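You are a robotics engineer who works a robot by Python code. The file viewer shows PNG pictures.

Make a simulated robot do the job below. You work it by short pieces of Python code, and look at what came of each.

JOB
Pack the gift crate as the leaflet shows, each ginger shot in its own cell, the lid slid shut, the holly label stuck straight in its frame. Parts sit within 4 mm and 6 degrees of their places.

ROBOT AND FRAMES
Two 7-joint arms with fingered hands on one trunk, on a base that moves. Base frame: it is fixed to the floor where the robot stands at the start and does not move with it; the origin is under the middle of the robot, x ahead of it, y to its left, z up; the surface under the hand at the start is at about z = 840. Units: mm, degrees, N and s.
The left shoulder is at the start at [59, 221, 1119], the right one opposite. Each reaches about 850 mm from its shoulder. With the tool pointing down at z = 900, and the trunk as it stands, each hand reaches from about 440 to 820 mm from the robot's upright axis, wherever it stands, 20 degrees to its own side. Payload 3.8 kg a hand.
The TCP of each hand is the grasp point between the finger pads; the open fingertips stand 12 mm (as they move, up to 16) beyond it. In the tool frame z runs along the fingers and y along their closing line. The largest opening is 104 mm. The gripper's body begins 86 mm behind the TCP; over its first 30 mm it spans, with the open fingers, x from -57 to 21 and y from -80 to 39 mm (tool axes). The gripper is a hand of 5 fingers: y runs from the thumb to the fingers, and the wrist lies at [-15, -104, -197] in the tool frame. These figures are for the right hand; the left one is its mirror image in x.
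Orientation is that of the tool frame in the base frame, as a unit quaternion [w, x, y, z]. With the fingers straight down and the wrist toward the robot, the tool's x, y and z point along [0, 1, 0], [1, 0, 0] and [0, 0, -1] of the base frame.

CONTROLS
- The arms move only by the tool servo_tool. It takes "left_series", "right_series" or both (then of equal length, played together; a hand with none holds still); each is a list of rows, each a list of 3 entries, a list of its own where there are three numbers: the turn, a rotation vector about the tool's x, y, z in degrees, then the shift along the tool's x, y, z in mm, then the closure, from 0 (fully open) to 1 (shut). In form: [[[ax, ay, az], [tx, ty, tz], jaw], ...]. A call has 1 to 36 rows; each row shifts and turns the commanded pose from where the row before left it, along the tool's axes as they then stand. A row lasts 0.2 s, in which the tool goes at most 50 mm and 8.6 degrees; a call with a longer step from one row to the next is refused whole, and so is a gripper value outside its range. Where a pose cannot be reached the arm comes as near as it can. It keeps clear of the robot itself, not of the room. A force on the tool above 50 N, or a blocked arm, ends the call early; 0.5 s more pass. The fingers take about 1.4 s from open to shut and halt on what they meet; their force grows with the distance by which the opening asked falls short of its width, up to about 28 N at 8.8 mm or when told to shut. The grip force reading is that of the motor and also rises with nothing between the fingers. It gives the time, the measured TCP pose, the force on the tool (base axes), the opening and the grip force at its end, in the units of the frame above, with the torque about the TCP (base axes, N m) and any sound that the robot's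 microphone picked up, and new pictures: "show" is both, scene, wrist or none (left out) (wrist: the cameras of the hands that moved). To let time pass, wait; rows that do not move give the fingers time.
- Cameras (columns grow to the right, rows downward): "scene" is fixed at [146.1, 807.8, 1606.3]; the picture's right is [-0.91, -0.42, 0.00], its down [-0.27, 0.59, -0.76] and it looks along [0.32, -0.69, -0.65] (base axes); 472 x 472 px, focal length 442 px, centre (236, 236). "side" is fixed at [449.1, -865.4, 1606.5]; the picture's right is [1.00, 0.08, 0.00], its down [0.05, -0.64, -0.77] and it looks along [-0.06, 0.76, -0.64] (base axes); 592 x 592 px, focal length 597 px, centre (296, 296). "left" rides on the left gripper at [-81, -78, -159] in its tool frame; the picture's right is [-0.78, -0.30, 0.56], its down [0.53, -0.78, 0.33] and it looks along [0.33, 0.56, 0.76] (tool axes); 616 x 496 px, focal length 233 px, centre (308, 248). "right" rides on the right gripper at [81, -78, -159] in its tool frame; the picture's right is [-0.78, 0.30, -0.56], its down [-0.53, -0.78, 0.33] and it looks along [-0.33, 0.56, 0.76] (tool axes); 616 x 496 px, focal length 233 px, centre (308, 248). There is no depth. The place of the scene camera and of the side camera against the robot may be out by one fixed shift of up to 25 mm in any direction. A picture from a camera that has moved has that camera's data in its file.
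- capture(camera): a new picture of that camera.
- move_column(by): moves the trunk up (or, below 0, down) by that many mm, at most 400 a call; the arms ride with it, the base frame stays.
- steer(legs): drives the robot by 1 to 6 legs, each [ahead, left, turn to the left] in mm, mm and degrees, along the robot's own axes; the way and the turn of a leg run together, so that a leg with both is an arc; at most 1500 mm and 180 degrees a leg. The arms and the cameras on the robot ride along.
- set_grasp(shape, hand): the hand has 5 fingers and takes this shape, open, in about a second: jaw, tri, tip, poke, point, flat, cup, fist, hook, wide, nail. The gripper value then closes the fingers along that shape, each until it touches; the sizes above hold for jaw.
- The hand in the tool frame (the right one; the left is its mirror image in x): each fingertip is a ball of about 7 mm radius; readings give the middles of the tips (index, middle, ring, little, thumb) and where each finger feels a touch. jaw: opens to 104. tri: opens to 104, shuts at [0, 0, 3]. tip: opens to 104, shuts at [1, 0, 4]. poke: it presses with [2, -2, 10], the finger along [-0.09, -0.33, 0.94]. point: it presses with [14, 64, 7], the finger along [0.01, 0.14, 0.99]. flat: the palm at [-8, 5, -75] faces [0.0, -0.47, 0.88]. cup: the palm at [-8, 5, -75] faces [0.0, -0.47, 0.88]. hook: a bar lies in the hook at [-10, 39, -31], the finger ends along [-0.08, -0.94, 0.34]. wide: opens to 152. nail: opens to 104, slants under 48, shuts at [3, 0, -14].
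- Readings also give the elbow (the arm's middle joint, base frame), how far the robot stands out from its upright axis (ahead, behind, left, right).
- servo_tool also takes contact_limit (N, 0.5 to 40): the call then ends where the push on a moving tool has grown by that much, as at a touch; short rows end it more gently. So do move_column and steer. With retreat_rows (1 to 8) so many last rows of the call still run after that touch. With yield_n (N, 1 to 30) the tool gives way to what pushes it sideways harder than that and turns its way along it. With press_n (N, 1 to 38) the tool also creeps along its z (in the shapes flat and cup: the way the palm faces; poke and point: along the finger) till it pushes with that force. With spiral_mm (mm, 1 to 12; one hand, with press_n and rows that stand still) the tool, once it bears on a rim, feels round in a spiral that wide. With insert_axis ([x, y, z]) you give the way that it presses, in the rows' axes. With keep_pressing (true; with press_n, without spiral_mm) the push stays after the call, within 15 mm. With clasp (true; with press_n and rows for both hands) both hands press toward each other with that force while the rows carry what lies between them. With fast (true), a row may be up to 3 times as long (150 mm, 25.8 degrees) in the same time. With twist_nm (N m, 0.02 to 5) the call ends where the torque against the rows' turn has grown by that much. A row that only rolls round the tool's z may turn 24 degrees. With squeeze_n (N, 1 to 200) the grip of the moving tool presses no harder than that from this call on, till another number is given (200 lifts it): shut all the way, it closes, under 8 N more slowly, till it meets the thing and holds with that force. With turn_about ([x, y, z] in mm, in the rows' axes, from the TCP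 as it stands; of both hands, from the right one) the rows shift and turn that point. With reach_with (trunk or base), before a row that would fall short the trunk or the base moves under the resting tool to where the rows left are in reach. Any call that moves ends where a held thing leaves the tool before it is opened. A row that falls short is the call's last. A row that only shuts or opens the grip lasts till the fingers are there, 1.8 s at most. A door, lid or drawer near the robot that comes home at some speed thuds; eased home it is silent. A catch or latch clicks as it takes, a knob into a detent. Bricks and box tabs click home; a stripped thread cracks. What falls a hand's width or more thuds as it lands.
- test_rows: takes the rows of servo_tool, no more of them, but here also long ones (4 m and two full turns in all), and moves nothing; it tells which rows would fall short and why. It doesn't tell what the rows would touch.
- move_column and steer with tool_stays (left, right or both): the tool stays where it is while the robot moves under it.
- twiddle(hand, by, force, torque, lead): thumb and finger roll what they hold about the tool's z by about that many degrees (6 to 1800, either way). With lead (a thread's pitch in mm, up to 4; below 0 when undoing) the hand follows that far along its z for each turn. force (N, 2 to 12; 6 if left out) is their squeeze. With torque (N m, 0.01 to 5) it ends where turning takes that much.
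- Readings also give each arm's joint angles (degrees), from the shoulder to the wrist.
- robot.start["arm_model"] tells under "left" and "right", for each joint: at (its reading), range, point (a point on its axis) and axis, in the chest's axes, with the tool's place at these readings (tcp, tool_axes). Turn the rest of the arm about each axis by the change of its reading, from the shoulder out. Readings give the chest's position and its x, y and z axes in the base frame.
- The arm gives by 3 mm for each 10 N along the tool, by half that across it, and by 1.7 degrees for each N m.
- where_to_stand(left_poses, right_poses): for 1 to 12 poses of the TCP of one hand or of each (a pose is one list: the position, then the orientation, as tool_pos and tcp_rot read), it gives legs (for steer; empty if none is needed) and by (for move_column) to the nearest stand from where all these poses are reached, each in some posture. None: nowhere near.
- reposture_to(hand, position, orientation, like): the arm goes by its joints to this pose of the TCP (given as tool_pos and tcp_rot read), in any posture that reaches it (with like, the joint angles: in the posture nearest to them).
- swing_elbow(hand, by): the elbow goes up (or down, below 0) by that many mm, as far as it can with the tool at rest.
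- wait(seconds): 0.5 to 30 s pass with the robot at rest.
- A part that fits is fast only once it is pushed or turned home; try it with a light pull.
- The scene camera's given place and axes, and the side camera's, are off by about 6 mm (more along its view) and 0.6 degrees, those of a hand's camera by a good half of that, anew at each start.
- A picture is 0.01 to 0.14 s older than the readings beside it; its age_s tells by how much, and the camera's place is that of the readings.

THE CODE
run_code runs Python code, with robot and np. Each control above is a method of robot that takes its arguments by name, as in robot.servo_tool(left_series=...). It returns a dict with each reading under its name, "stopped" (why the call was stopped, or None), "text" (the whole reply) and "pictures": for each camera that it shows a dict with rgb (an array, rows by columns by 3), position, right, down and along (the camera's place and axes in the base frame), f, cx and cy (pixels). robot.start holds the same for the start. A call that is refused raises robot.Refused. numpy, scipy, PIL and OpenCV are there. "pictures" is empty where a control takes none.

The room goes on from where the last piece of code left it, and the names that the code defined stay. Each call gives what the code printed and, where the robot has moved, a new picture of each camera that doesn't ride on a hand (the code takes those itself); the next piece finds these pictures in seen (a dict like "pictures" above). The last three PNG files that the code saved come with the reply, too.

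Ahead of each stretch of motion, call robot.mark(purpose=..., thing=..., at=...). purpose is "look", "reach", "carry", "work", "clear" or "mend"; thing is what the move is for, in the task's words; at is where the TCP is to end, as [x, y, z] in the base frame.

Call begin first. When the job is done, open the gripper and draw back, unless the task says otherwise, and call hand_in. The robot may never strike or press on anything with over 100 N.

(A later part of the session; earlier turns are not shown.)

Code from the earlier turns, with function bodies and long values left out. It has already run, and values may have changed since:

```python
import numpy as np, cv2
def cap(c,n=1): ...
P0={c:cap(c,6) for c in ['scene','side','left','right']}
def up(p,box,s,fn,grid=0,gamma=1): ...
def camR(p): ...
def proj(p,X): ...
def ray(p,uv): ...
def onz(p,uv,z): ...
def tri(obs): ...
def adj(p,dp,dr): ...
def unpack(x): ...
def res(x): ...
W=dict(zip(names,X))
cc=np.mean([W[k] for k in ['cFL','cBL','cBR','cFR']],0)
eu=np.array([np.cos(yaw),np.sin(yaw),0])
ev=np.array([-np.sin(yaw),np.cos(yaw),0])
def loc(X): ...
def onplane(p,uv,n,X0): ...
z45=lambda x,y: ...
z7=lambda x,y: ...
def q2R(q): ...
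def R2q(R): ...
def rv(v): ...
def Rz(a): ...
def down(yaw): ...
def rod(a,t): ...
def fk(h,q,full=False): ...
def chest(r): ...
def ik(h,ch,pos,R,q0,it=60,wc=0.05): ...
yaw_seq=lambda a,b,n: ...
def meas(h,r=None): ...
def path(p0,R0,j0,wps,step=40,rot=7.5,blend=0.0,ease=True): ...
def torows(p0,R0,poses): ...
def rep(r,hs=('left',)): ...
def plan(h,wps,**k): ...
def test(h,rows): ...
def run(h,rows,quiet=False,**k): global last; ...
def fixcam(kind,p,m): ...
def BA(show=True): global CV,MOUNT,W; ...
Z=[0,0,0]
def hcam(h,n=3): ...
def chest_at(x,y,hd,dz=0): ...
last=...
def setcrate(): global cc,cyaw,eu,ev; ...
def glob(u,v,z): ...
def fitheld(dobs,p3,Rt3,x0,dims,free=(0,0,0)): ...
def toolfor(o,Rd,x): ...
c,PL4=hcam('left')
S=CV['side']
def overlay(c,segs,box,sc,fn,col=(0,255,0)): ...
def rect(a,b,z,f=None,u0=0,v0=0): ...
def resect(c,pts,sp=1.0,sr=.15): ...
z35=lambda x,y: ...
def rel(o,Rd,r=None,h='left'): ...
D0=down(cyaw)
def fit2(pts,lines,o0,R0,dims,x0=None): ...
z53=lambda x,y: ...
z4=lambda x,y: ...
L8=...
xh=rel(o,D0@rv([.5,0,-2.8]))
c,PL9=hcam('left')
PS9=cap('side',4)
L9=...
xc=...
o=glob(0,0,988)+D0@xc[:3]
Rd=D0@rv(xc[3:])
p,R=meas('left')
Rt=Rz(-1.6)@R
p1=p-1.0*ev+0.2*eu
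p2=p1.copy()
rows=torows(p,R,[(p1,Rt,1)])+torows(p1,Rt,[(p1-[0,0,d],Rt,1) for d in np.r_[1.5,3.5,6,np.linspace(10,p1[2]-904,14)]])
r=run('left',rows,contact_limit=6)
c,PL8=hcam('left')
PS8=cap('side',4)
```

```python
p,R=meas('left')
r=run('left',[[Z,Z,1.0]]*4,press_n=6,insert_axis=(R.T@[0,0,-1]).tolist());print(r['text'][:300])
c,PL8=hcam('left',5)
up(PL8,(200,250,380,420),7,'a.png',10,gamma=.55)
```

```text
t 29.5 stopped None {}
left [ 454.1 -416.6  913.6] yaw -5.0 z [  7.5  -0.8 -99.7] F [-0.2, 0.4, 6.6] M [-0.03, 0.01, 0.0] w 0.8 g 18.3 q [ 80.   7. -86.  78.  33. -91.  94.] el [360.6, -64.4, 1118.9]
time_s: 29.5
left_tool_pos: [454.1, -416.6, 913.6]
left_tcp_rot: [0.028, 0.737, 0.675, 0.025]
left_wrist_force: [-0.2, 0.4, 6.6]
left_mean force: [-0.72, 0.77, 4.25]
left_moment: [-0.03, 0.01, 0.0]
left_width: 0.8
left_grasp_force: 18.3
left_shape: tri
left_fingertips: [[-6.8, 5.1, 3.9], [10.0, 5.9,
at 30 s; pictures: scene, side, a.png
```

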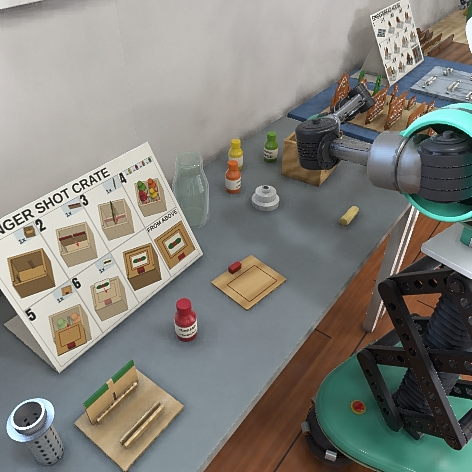

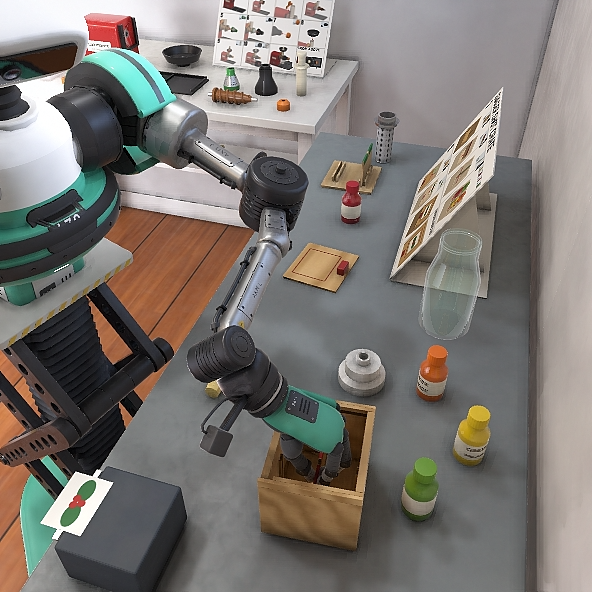

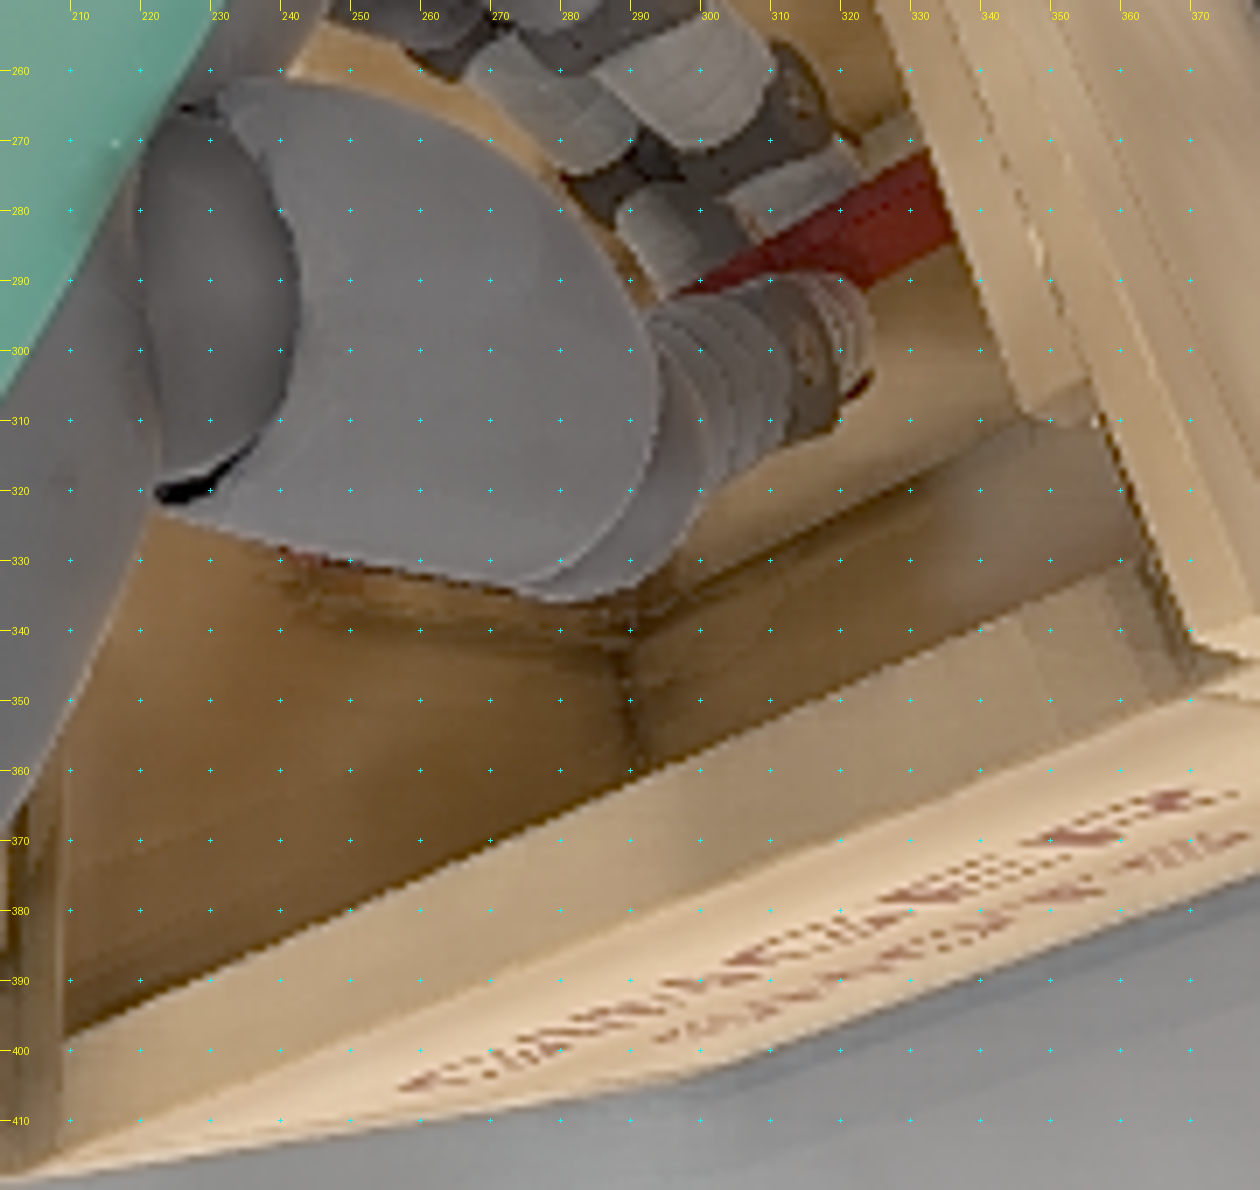

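```python
Rg=down(-12.4);gc=(W['gdA']+W['gdB'])/2;print(gc,W['gdA']-W['gdB'])
g=gc-22*Rg[:,0];g[2]=913.5
p,R=meas('left')
robot.mark(purpose='clear',thing='red divider',at=(p+[0,0,80]).tolist())
rows=[[Z,Z,.85]]+torows(p,R,path(p,R,.85,[(p+[0,0,80],R,.85)],step=30))
r=run('left',rows)
robot.mark(purpose='reach',thing='green divider',at=g.tolist())
rows=plan('left',[([440,-330,1030],down(-7),.8),([440,200,1030],down(-10),.7),(g+[-10,-40,100],Rg,.7),(g+[0,0,40],Rg,.7)],blend=1.2,step=45)
test('left',rows)
r=run('left',rows)
c,PL10=hcam('left');R10=dict(last);up(PL10,(230,190,430,370),6,'a.png',10)
for n in ['gdA','gdB','sFR','sBR','sFL']:print(n,proj(c,W[n]))
up(cap('side',4),(250,380,390,510),8,'b.png',10,gamma=.7)
```

```text
[522.9 513.3 920. ] [ 22.5 103.4  -0.2]
t 31.8 stopped None {}
left [ 455.4 -415.5  988.6] yaw -5.2 z [  7.2  -0.5 -99.7] F [-0.1, 0.3, 0.4] M [-0.01, 0.01, 0.0] w 16.8 g 0.0 q [ 86.   8. -82.  80.  38. -97.  90.] el [369.1, -64.4, 1154.2]
left hand would fall short: row 10, 11, 12, 13, 14 (row 10: joint 4 at its end (1 is at the shoulder); short by 44.0 mm and 0.0 degrees; another posture of the arm reaches the last pose; with reach_with the robot looks for a place from which the rows are in reach)
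left fingertips at the last pose, as now bent (base frame): [[531.0, 480.0, 949.0], [535.0, 497.0, 949.0], [517.0, 517.0, 1008.0], [518.0, 529.0, 1015.0], [503.0, 495.0, 950.0]]
t 34.1 stopped None {}
left [ 440.1  -57.3 1033. ] yaw -8.5 z [  -0.3    0.  -100. ] F [-0.3, 0.3, 0.2] M [0.03, -0.01, 0.03] w 27.3 g 0.1 q [ 76.  86. -62. 144.  60. -88.  77.] el [292.2, 297.9, 1192.8]
gdA [107.4 443. ]
gdB [133.3 433.1]
sFR [173.  485.3]
sBR [175.9 406.1]
sFL [135.  492.6]
at 34 s; pictures: scene, side, a.png, b.png
```

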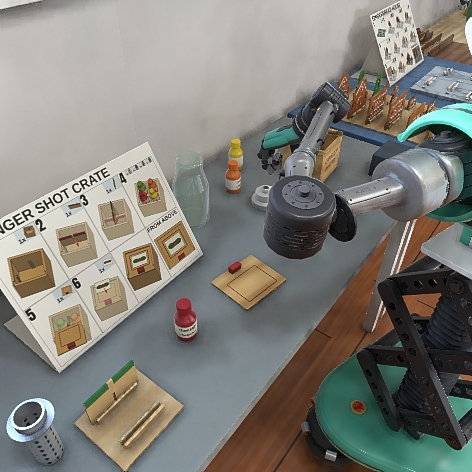

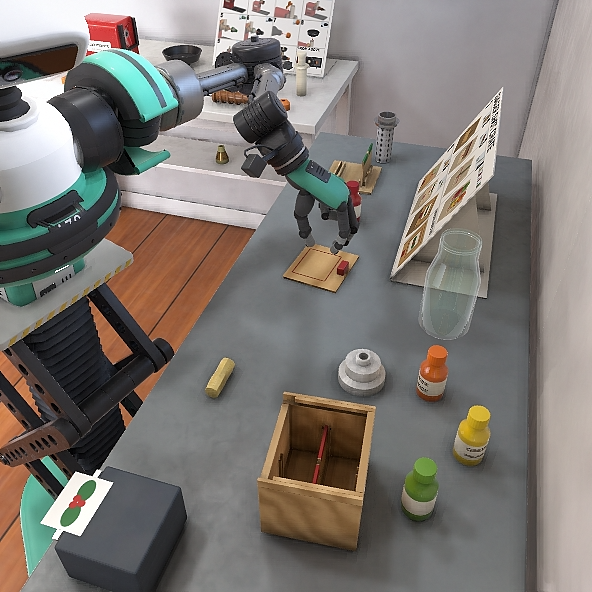

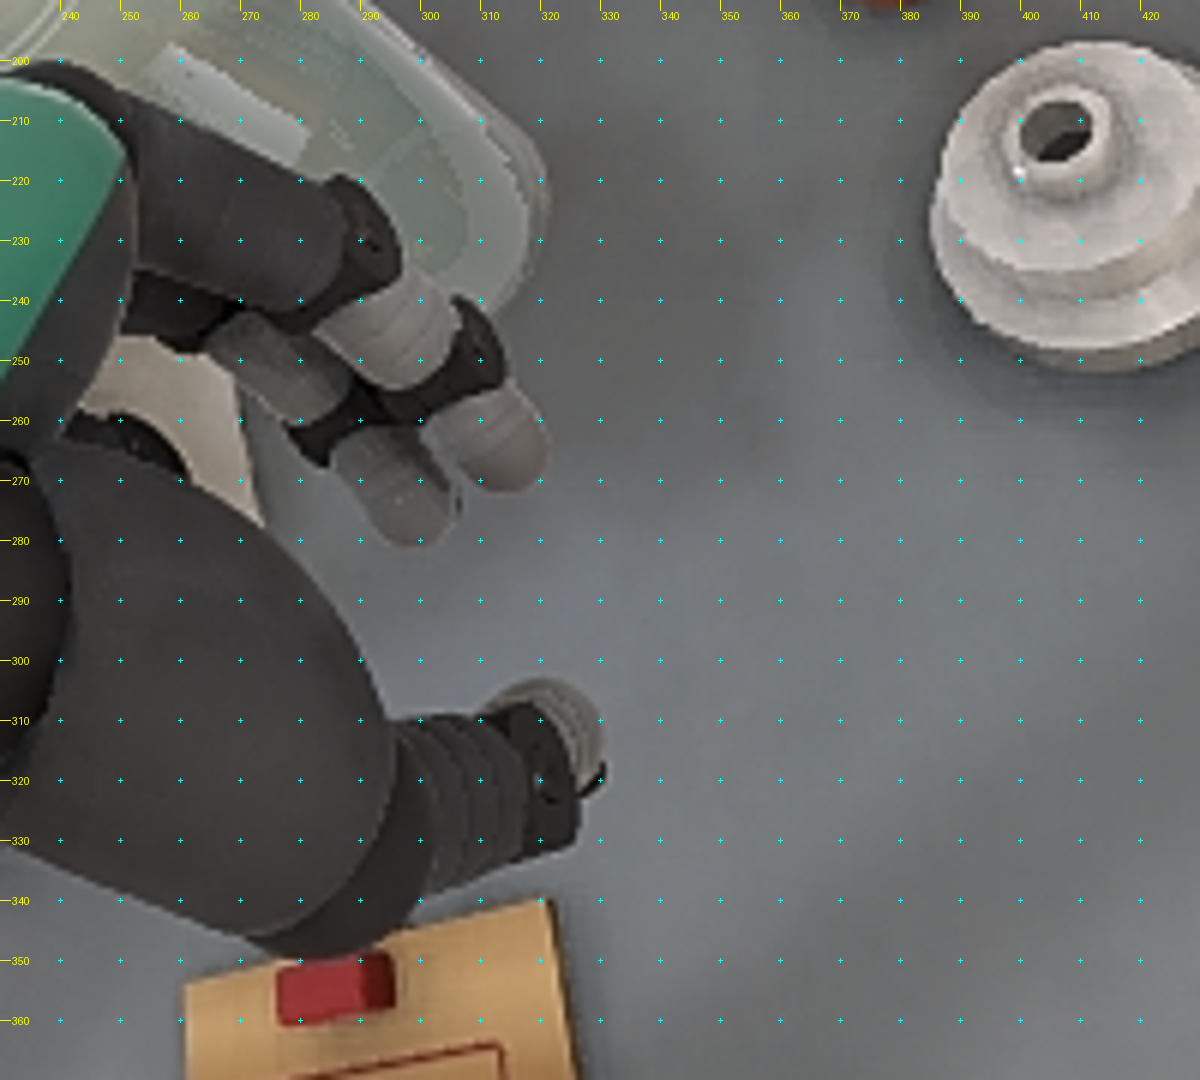

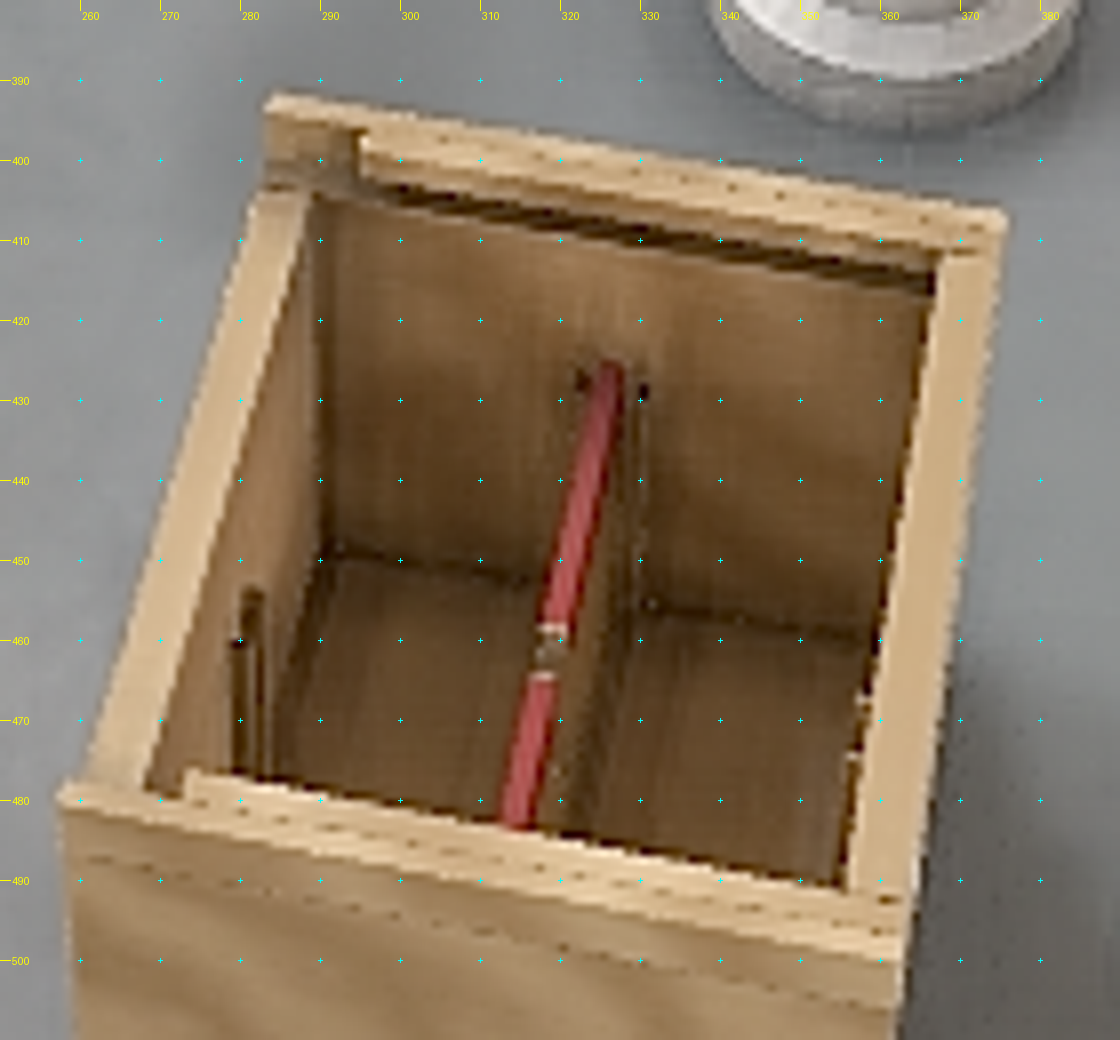

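```python
print(r['text'][:400])
def ok(h,rows,verbose=True):
    t=robot.test_rows(**{h+'_series':rows})['text'];good=t.startswith('every row is in reach')
    if verbose or not good: print(len(rows),t.split('\n')[0])
    return good
for wp in [[([540,40,1020],down(-8),.7),([550,300,1010],down(-10),.7)],[([540,40,1010],down(5),.7),([550,300,1000],down(10),.7)]]:
    rows=plan('left',wp+[(g+[0,-25,70],Rg,.7),(g+[0,0,40],Rg,.7)],blend=1.2,step=45)
    ok('left',rows)
```

```text
time_s: 34.1
left_tool_pos: [440.1, -57.3, 1033.0]
left_tcp_rot: [-0.001, 0.758, 0.653, -0.001]
left_wrist_force: [-0.3, 0.3, 0.2]
left_moment: [0.03, -0.01, 0.03]
left_width: 27.3
left_grasp_force: 0.1
left_shape: tri
left_fingertips: [[-9.0, 20.1, 4.3], [8.9, 20.5, 3.6], [25.0, -6.8, -55.0], [36.2, -8.6, -62.4], [0.3, -21.5, 2.9]]
left_joint angles: [76.0, 86.0, -62.5, 143.9, 60.1, -87.6, 77.0]

15 every row is in reach
15 every row is in reach
at 34 s; pictures: scene, side
```

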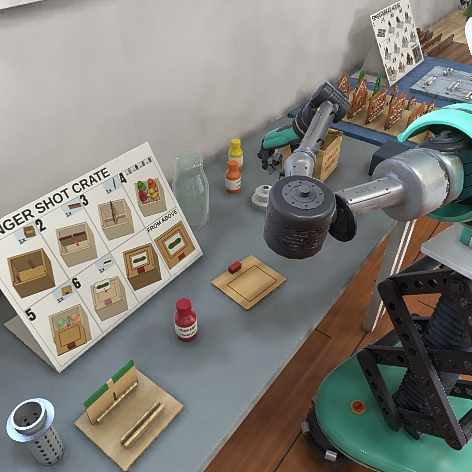

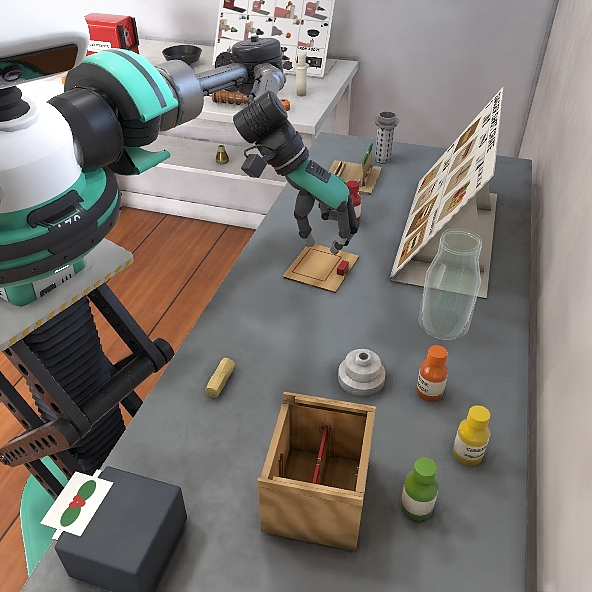

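```python
rows=plan('left',[([540,40,1020],down(-8),.7),([550,300,1010],down(-10),.7),(g+[0,-25,70],Rg,.7),(g+[0,0,40],Rg,.7)],blend=1.2,step=45)
t=robot.test_rows(left_series=rows)['text'];print(t,g)
import re
tip=np.array(eval(t.split('frame): ')[1].split('\n')[0]));print(tip[[0,1,4]].T@[.25,.25,.5])
if np.linalg.norm(tip[[0,1,4]].T@[.25,.25,.5]-(g+[0,0,37]))<8:
    r=run('left',rows)
    c,PL11=hcam('left');R11=dict(last);up(PL11,(230,210,450,400),5.5,'a.png',10)
    for n in ['gdA','gdB','sFR','sBR','sFL']:print(n,proj(c,W[n]))
    up(PL10,None,2,'b.png',20)
```

```text
every row is in reach
left fingertips at the last pose, as now bent (base frame): [[537.0, 480.0, 949.0], [542.0, 498.0, 949.0], [518.0, 520.0, 1008.0], [519.0, 532.0, 1015.0], [499.0, 498.0, 950.0]] [518.1 491.8 913.5]
[519.2 493.5 949.5]
t 37.5 stopped None {}
left [518.9 494.3 954.3] yaw -12.5 z [   0.2   -0.6 -100. ] F [-0.5, 0.2, 0.0] M [-0.02, -0.02, 0.0] w 31.8 g 0.1 q [ 96. 118. -99.  63. 121. -56. -50.] el [139.8, 359.7, 1194.1]
gdA [274.4 329.4]
gdB [360.3 278.6]
sFR [459.5 386.6]
sBR [385.4 264.6]
sFL [329.  431.9]
at 37 s; pictures: scene, side, a.png, b.png
```

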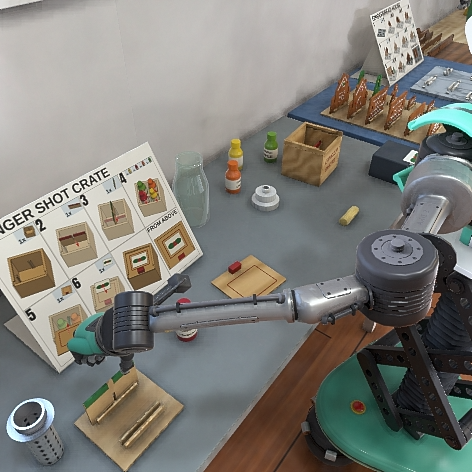

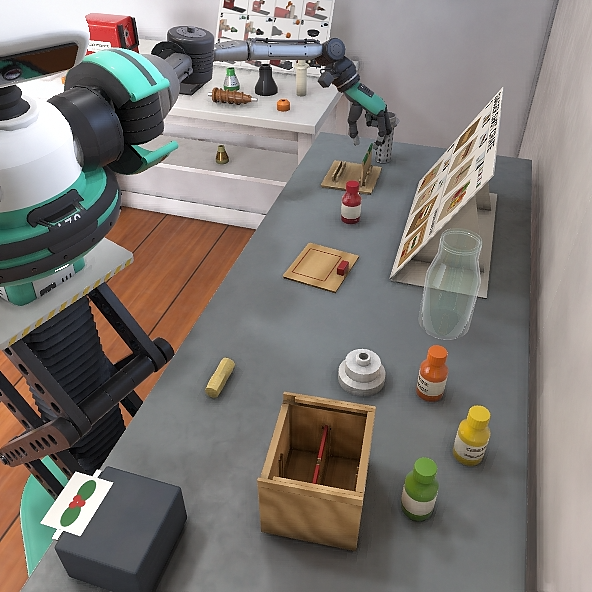

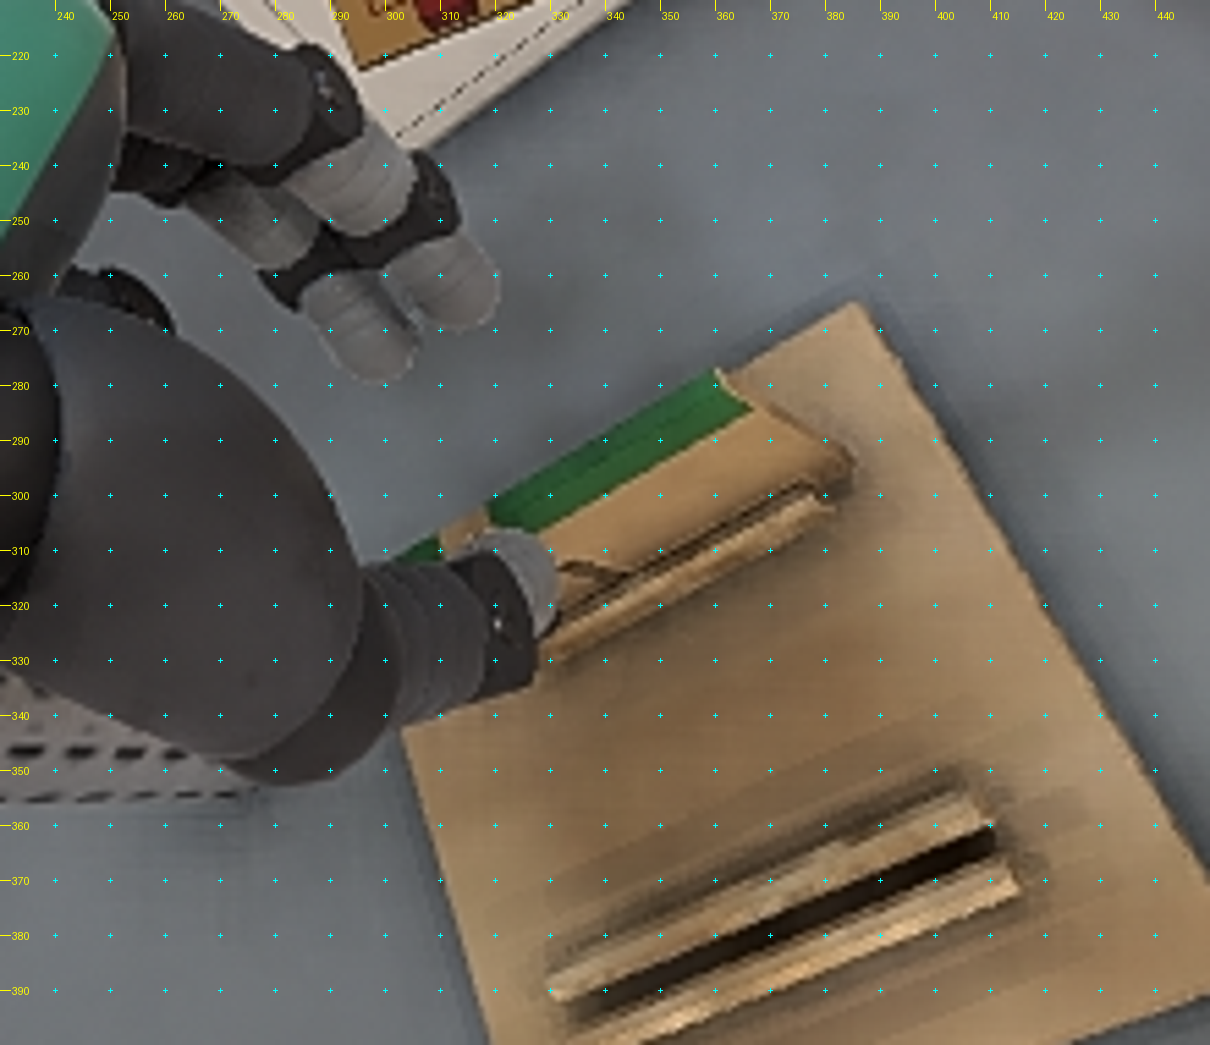

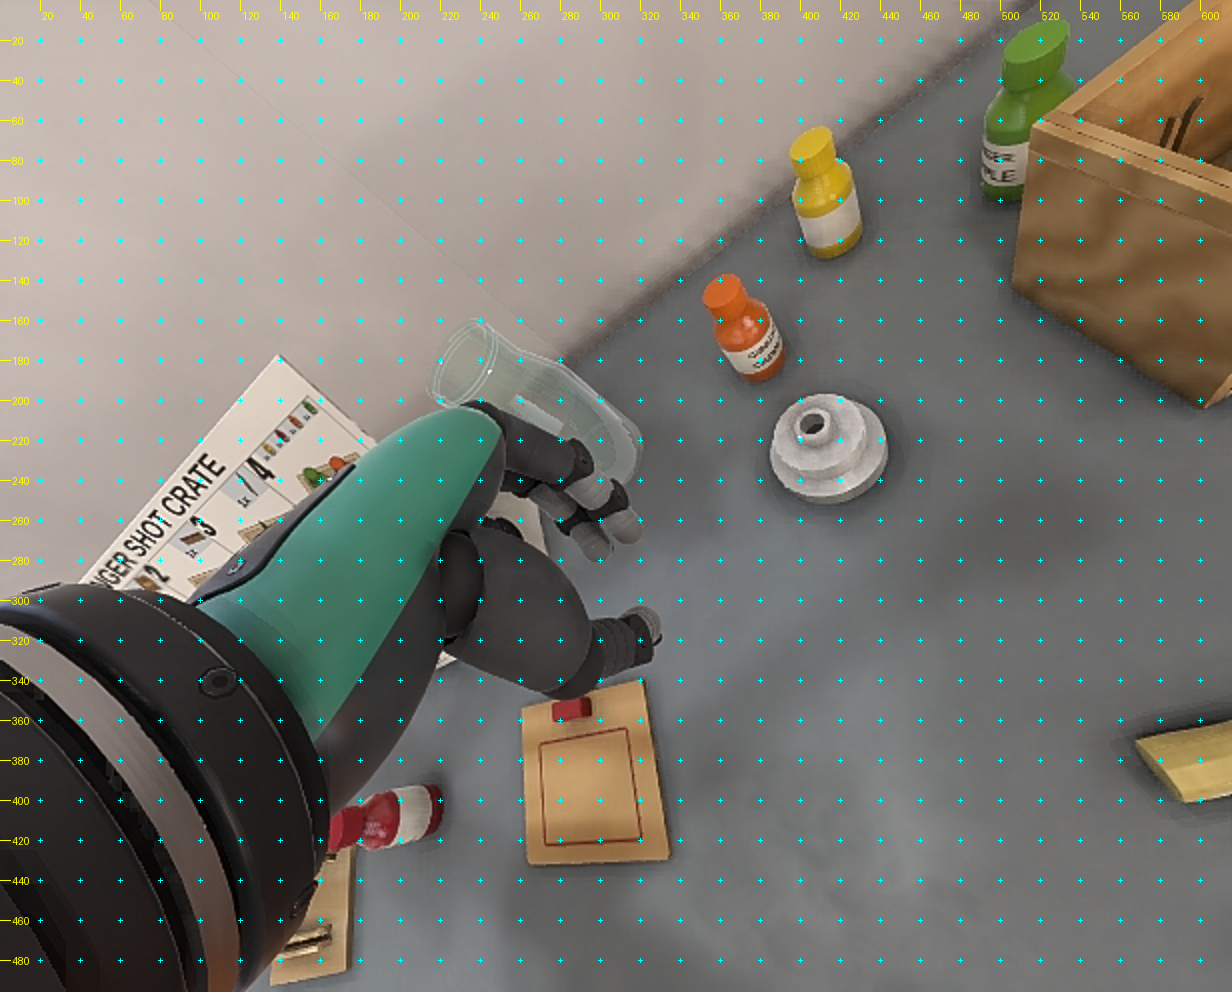

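```python
rows=plan('left',[(g,Rg,.78)],step=18)+[[Z,Z,1.0],[Z,Z,1.0]]
r=run('left',rows,squeeze_n=18);print(r['left_touch'],r['left_fingertips'])
c,PL12=hcam('left');R12=dict(last);up(PL12,(230,210,450,400),5.5,'a.png',10)
print(rel(gc,Rg))
```

```text
t 40.3 stopped None {}
left [517.4 490.4 912.4] yaw -12.5 z [  -0.3    0.7 -100. ] F [-0.3, -0.1, 0.3] M [0.05, -0.01, -0.04] w 0.6 g 18.4 q [  99.  117. -107.   62.  124.  -50.  -52.] el [145.5, 358.2, 1180.7]
[[-9.6, 1.0, 2.4], [6.8, 1.8, 4.1], None, None, [0.4, -2.6, 2.6]] [[-9.5, 4.9, 2.2], [7.7, 5.6, 4.0], [24.6, -6.2, -59.0], [35.6, -8.7, -66.1], [0.0, -8.4, 3.4]]
[23.6  0.3 -7.4 -0.3 -0.4 -0.1]
at 40 s; pictures: scene, side, a.png
```

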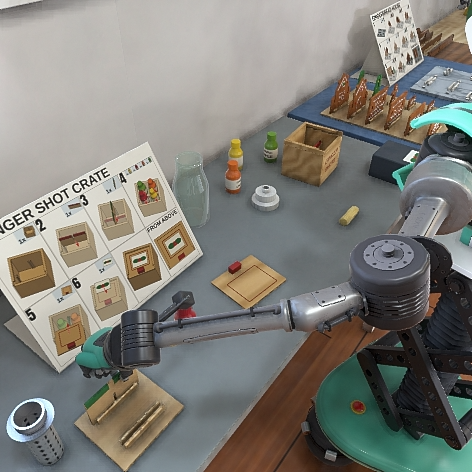

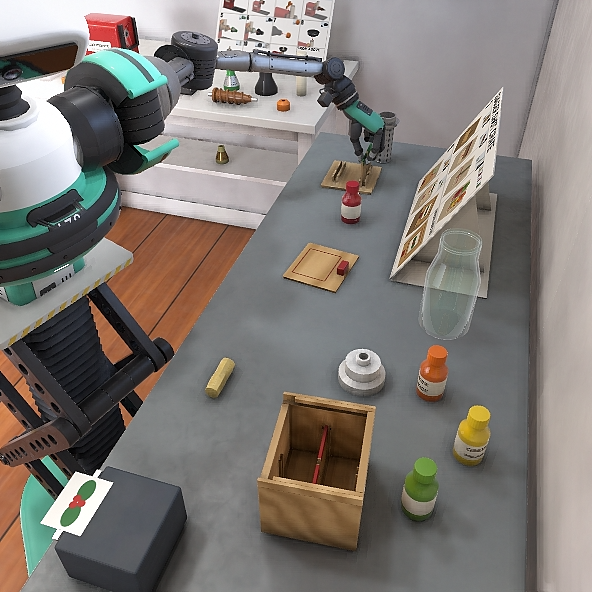

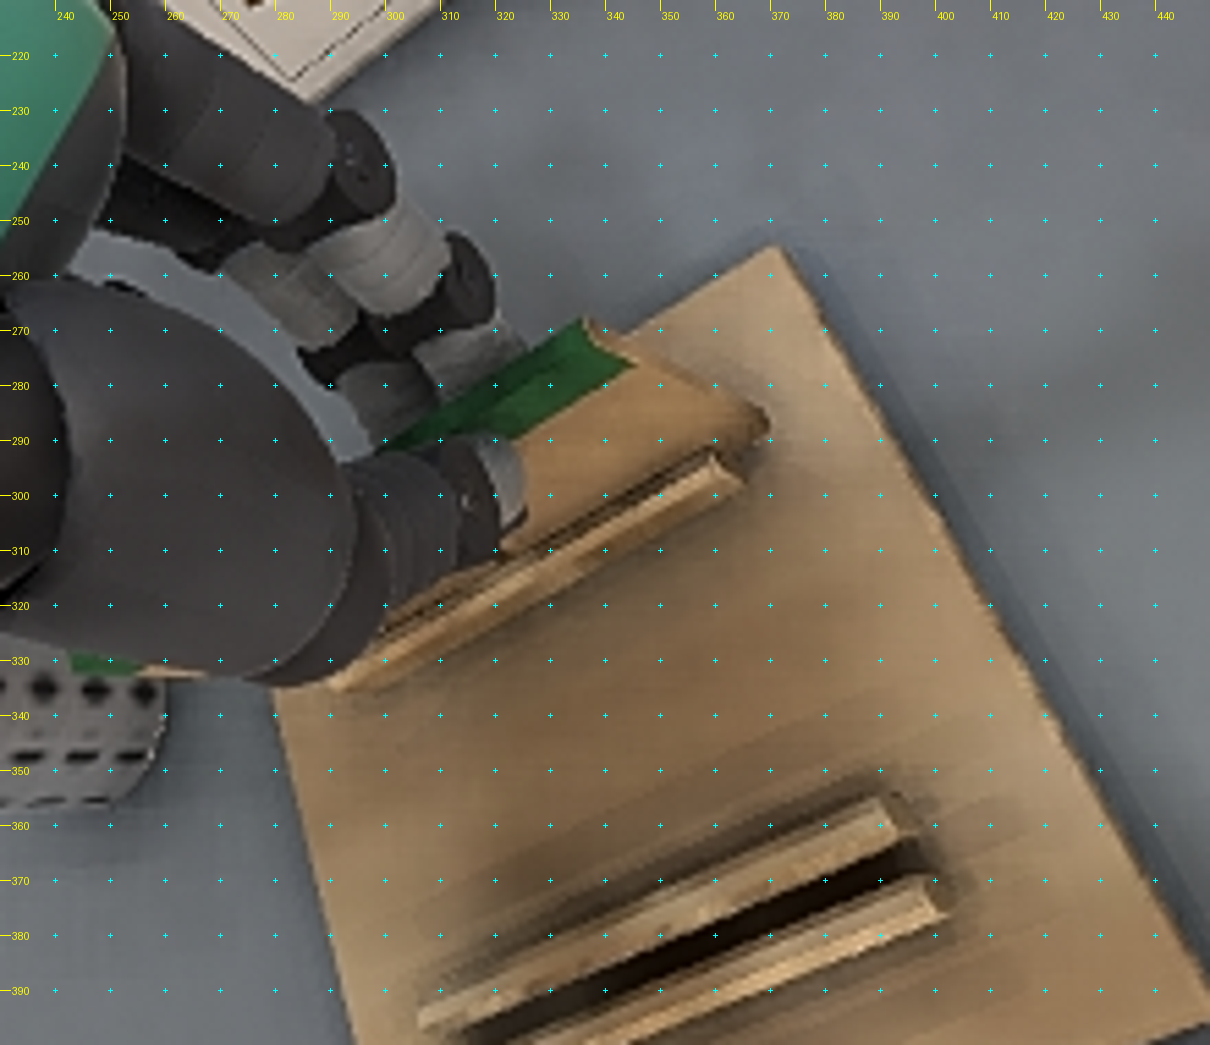

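```python
xg=np.array([23.6,-1.2,-7.4,2,0,0]);G0=down(cyaw-90)
pt,Rt=toolfor(glob(-1.5,0,1047),G0,xg)
p,R=meas('left')
robot.mark(purpose='carry',thing='green divider',at=pt.tolist())
rows=plan('left',[(p+[0,0,80],R,1),([540,380,1035],down(-15),1),([530,120,1040],down(-32),1),([495,-100,1050],down(-60),1),(pt+[10,60,12],down(-90),1),(pt,Rt,1)],blend=1.0,step=42)
if ok('left',rows):
    r=run('left',rows);print(pt,r['left_touch'],r['left_fingertips'])
    c,PL13=hcam('left');R13=dict(last);PS13=cap('side',4);PC13=cap('scene',4)
    up(PL13,(230,210,460,410),5.3,'a.png',10);up(PS13,(250,360,390,510),7.5,'b.png',10);up(PC13,(270,80,360,190),9,'c.png',10)
```

```text
25 every row is in reach
t 45.9 stopped None {}
left [ 428.8 -394.2 1041.1] yaw -97.3 z [ -0.4  -3.6 -99.9] F [-0.2, 0.5, -0.5] M [0.0, -0.01, -0.03] w 0.2 g 17.8 q [ 86.  27. -71.  85.  89. -66. -14.] el [398.9, 31.4, 1160.0]
[ 427.3 -395.7 1039.6] [[-8.6, 2.4, 3.0], [6.9, -0.2, 3.7], None, None, [-0.2, -2.6, 2.5]] [[-8.7, 6.1, 4.1], [7.1, 3.7, 3.7], [25.2, -3.5, -65.7], [36.4, -5.8, -71.1], [-0.9, -8.6, 3.2]]
at 46 s; pictures: scene, side, a.png, b.png, c.png
```

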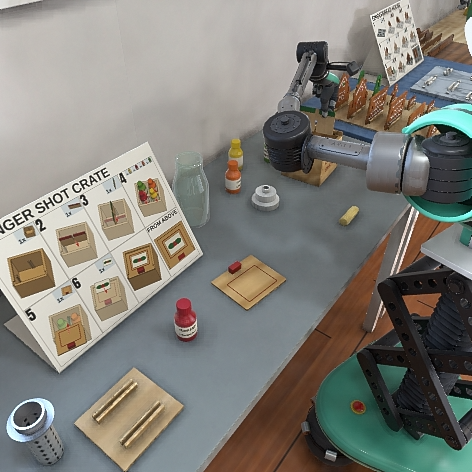

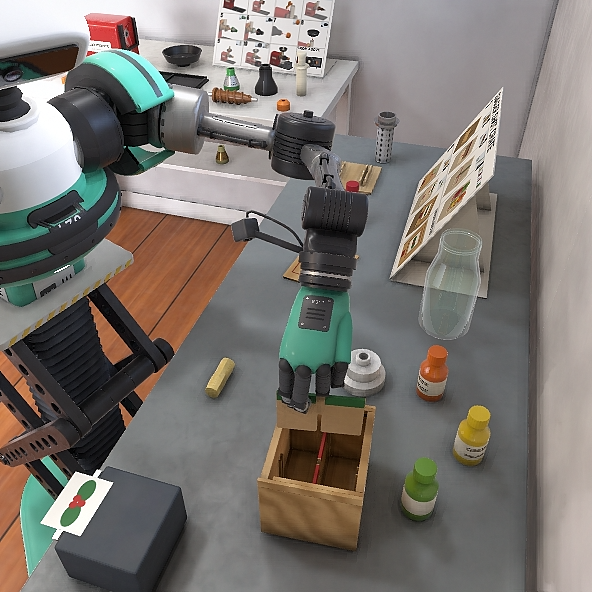

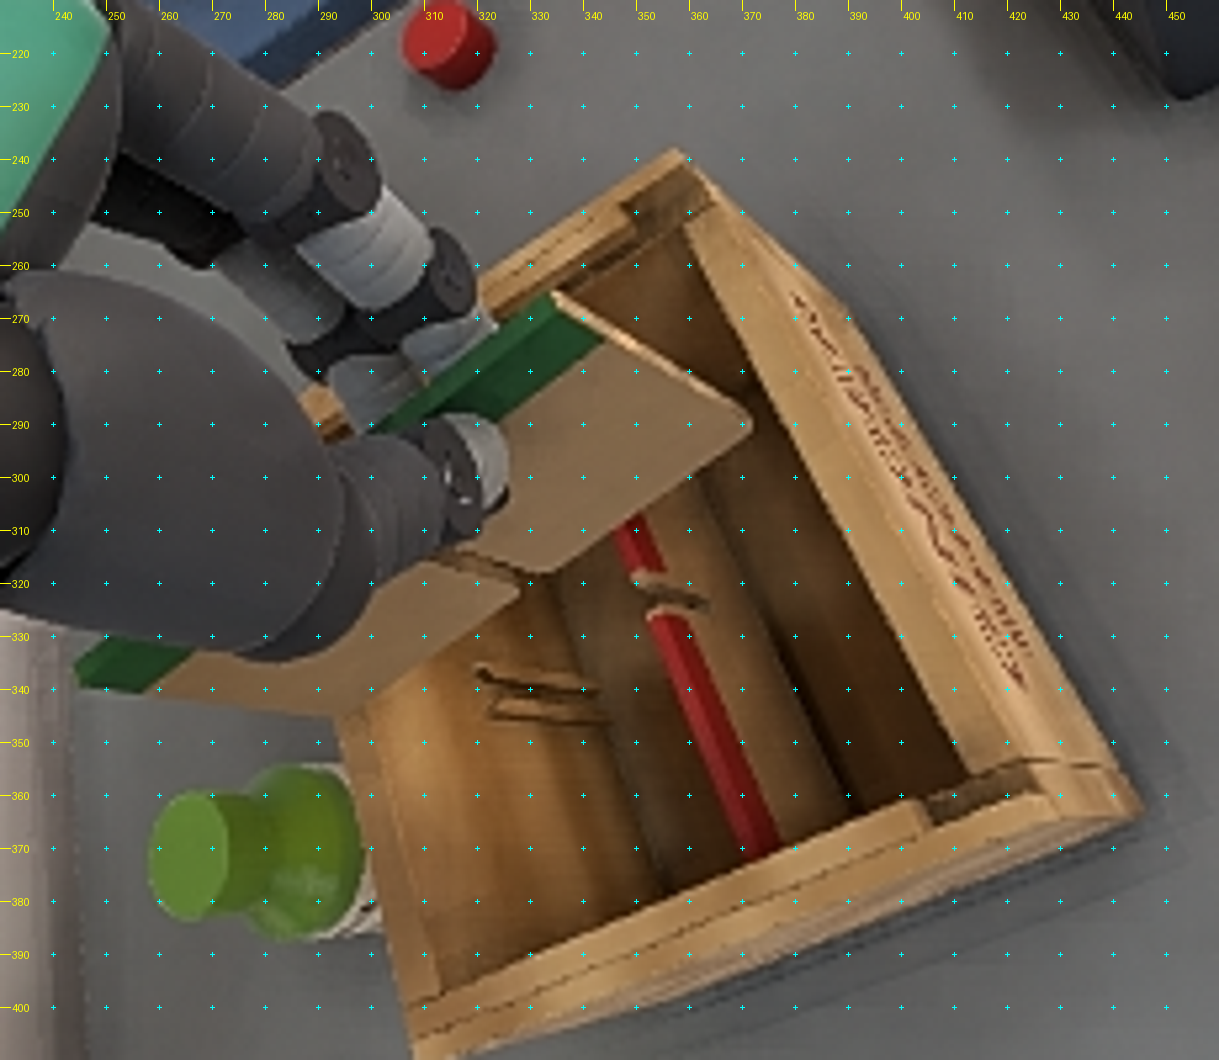

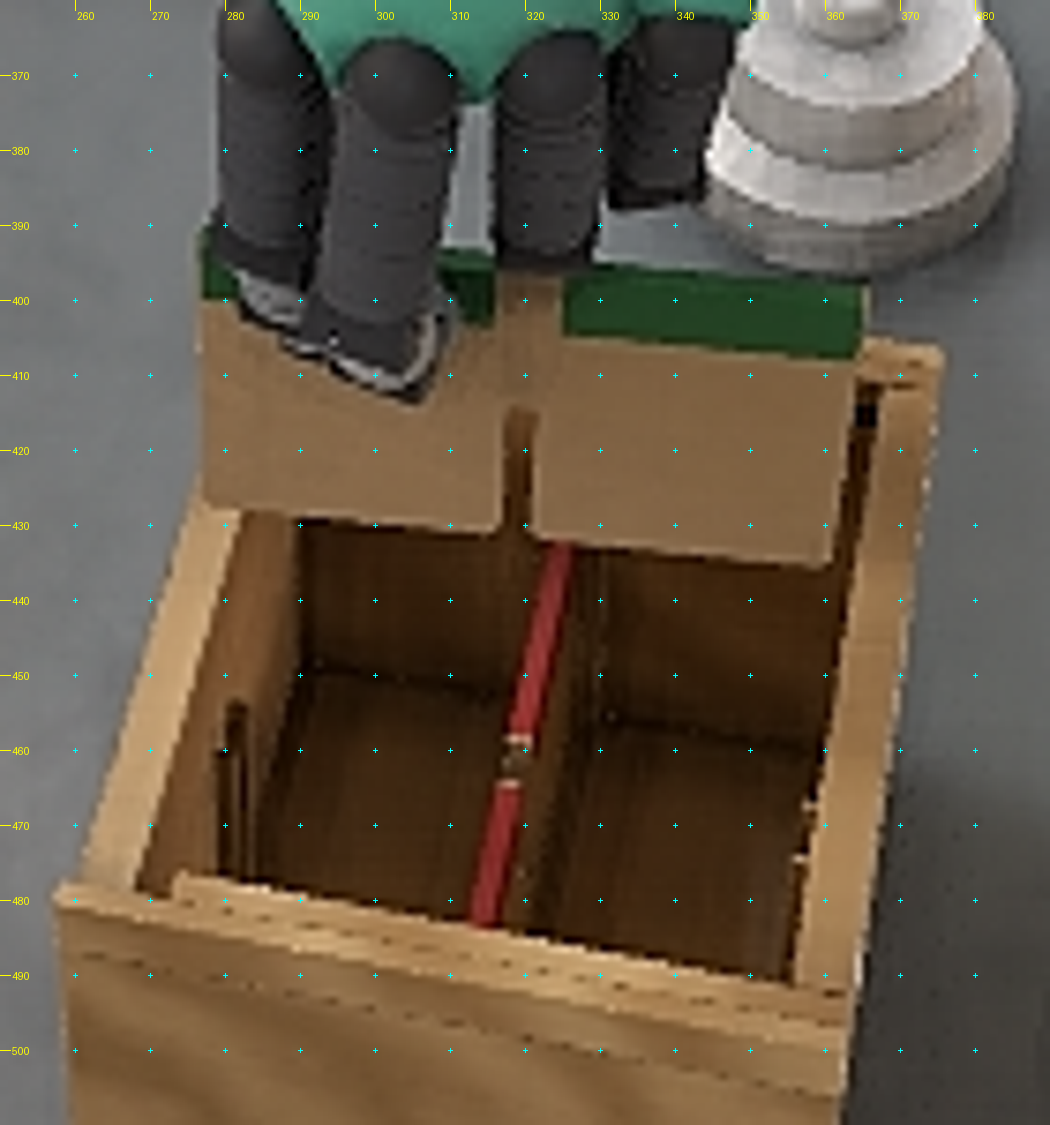

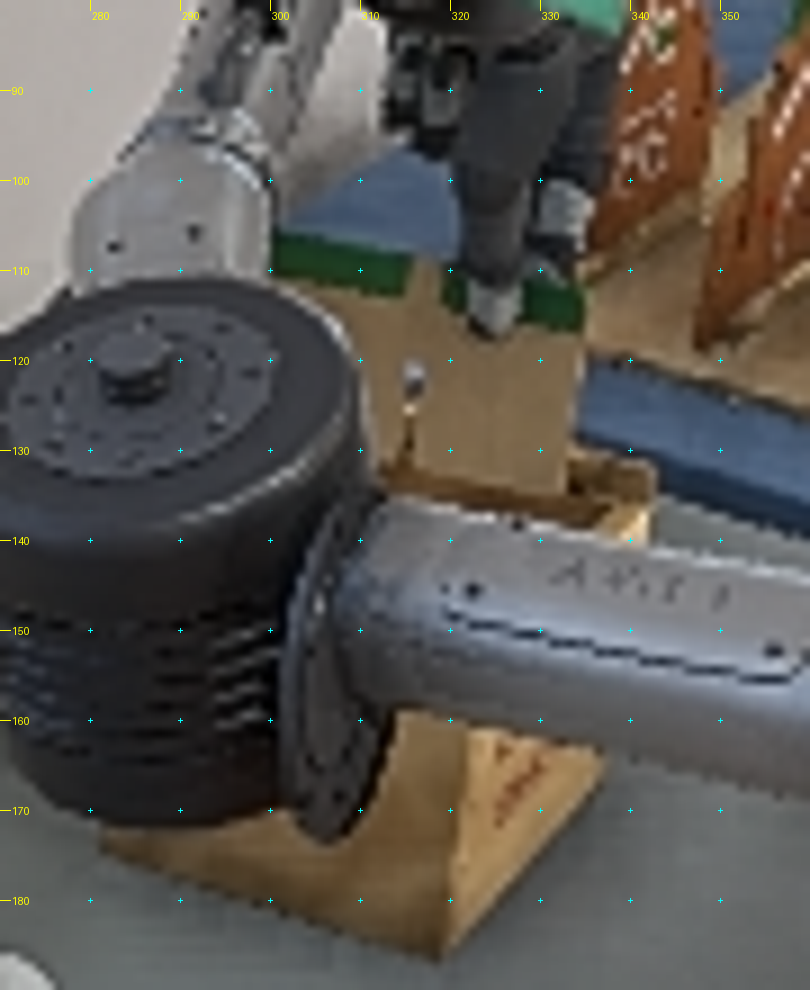

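```python
L13=fixcam('left',PL13,MOUNT['left'])
Sx=dict(S);Sx['rgb']=PS13['rgb']
zt=cc[2]
segs=rect(64,71.7,zt)+rect(54,61.7,zt)+rect(64,71.7,842.6)+[(glob(54,0,849),glob(54,0,zt)),(glob(0,-61,920),glob(0,61,920))]
overlay(L13,segs,(280,225,460,420),6,'a.png');overlay(Sx,segs,(250,380,390,560),6.5,'b.png')
up(PL13,(380,330,460,390),14,'c.png',10)
```

```text
at 46 s; pictures: a.png, b.png, c.png
```

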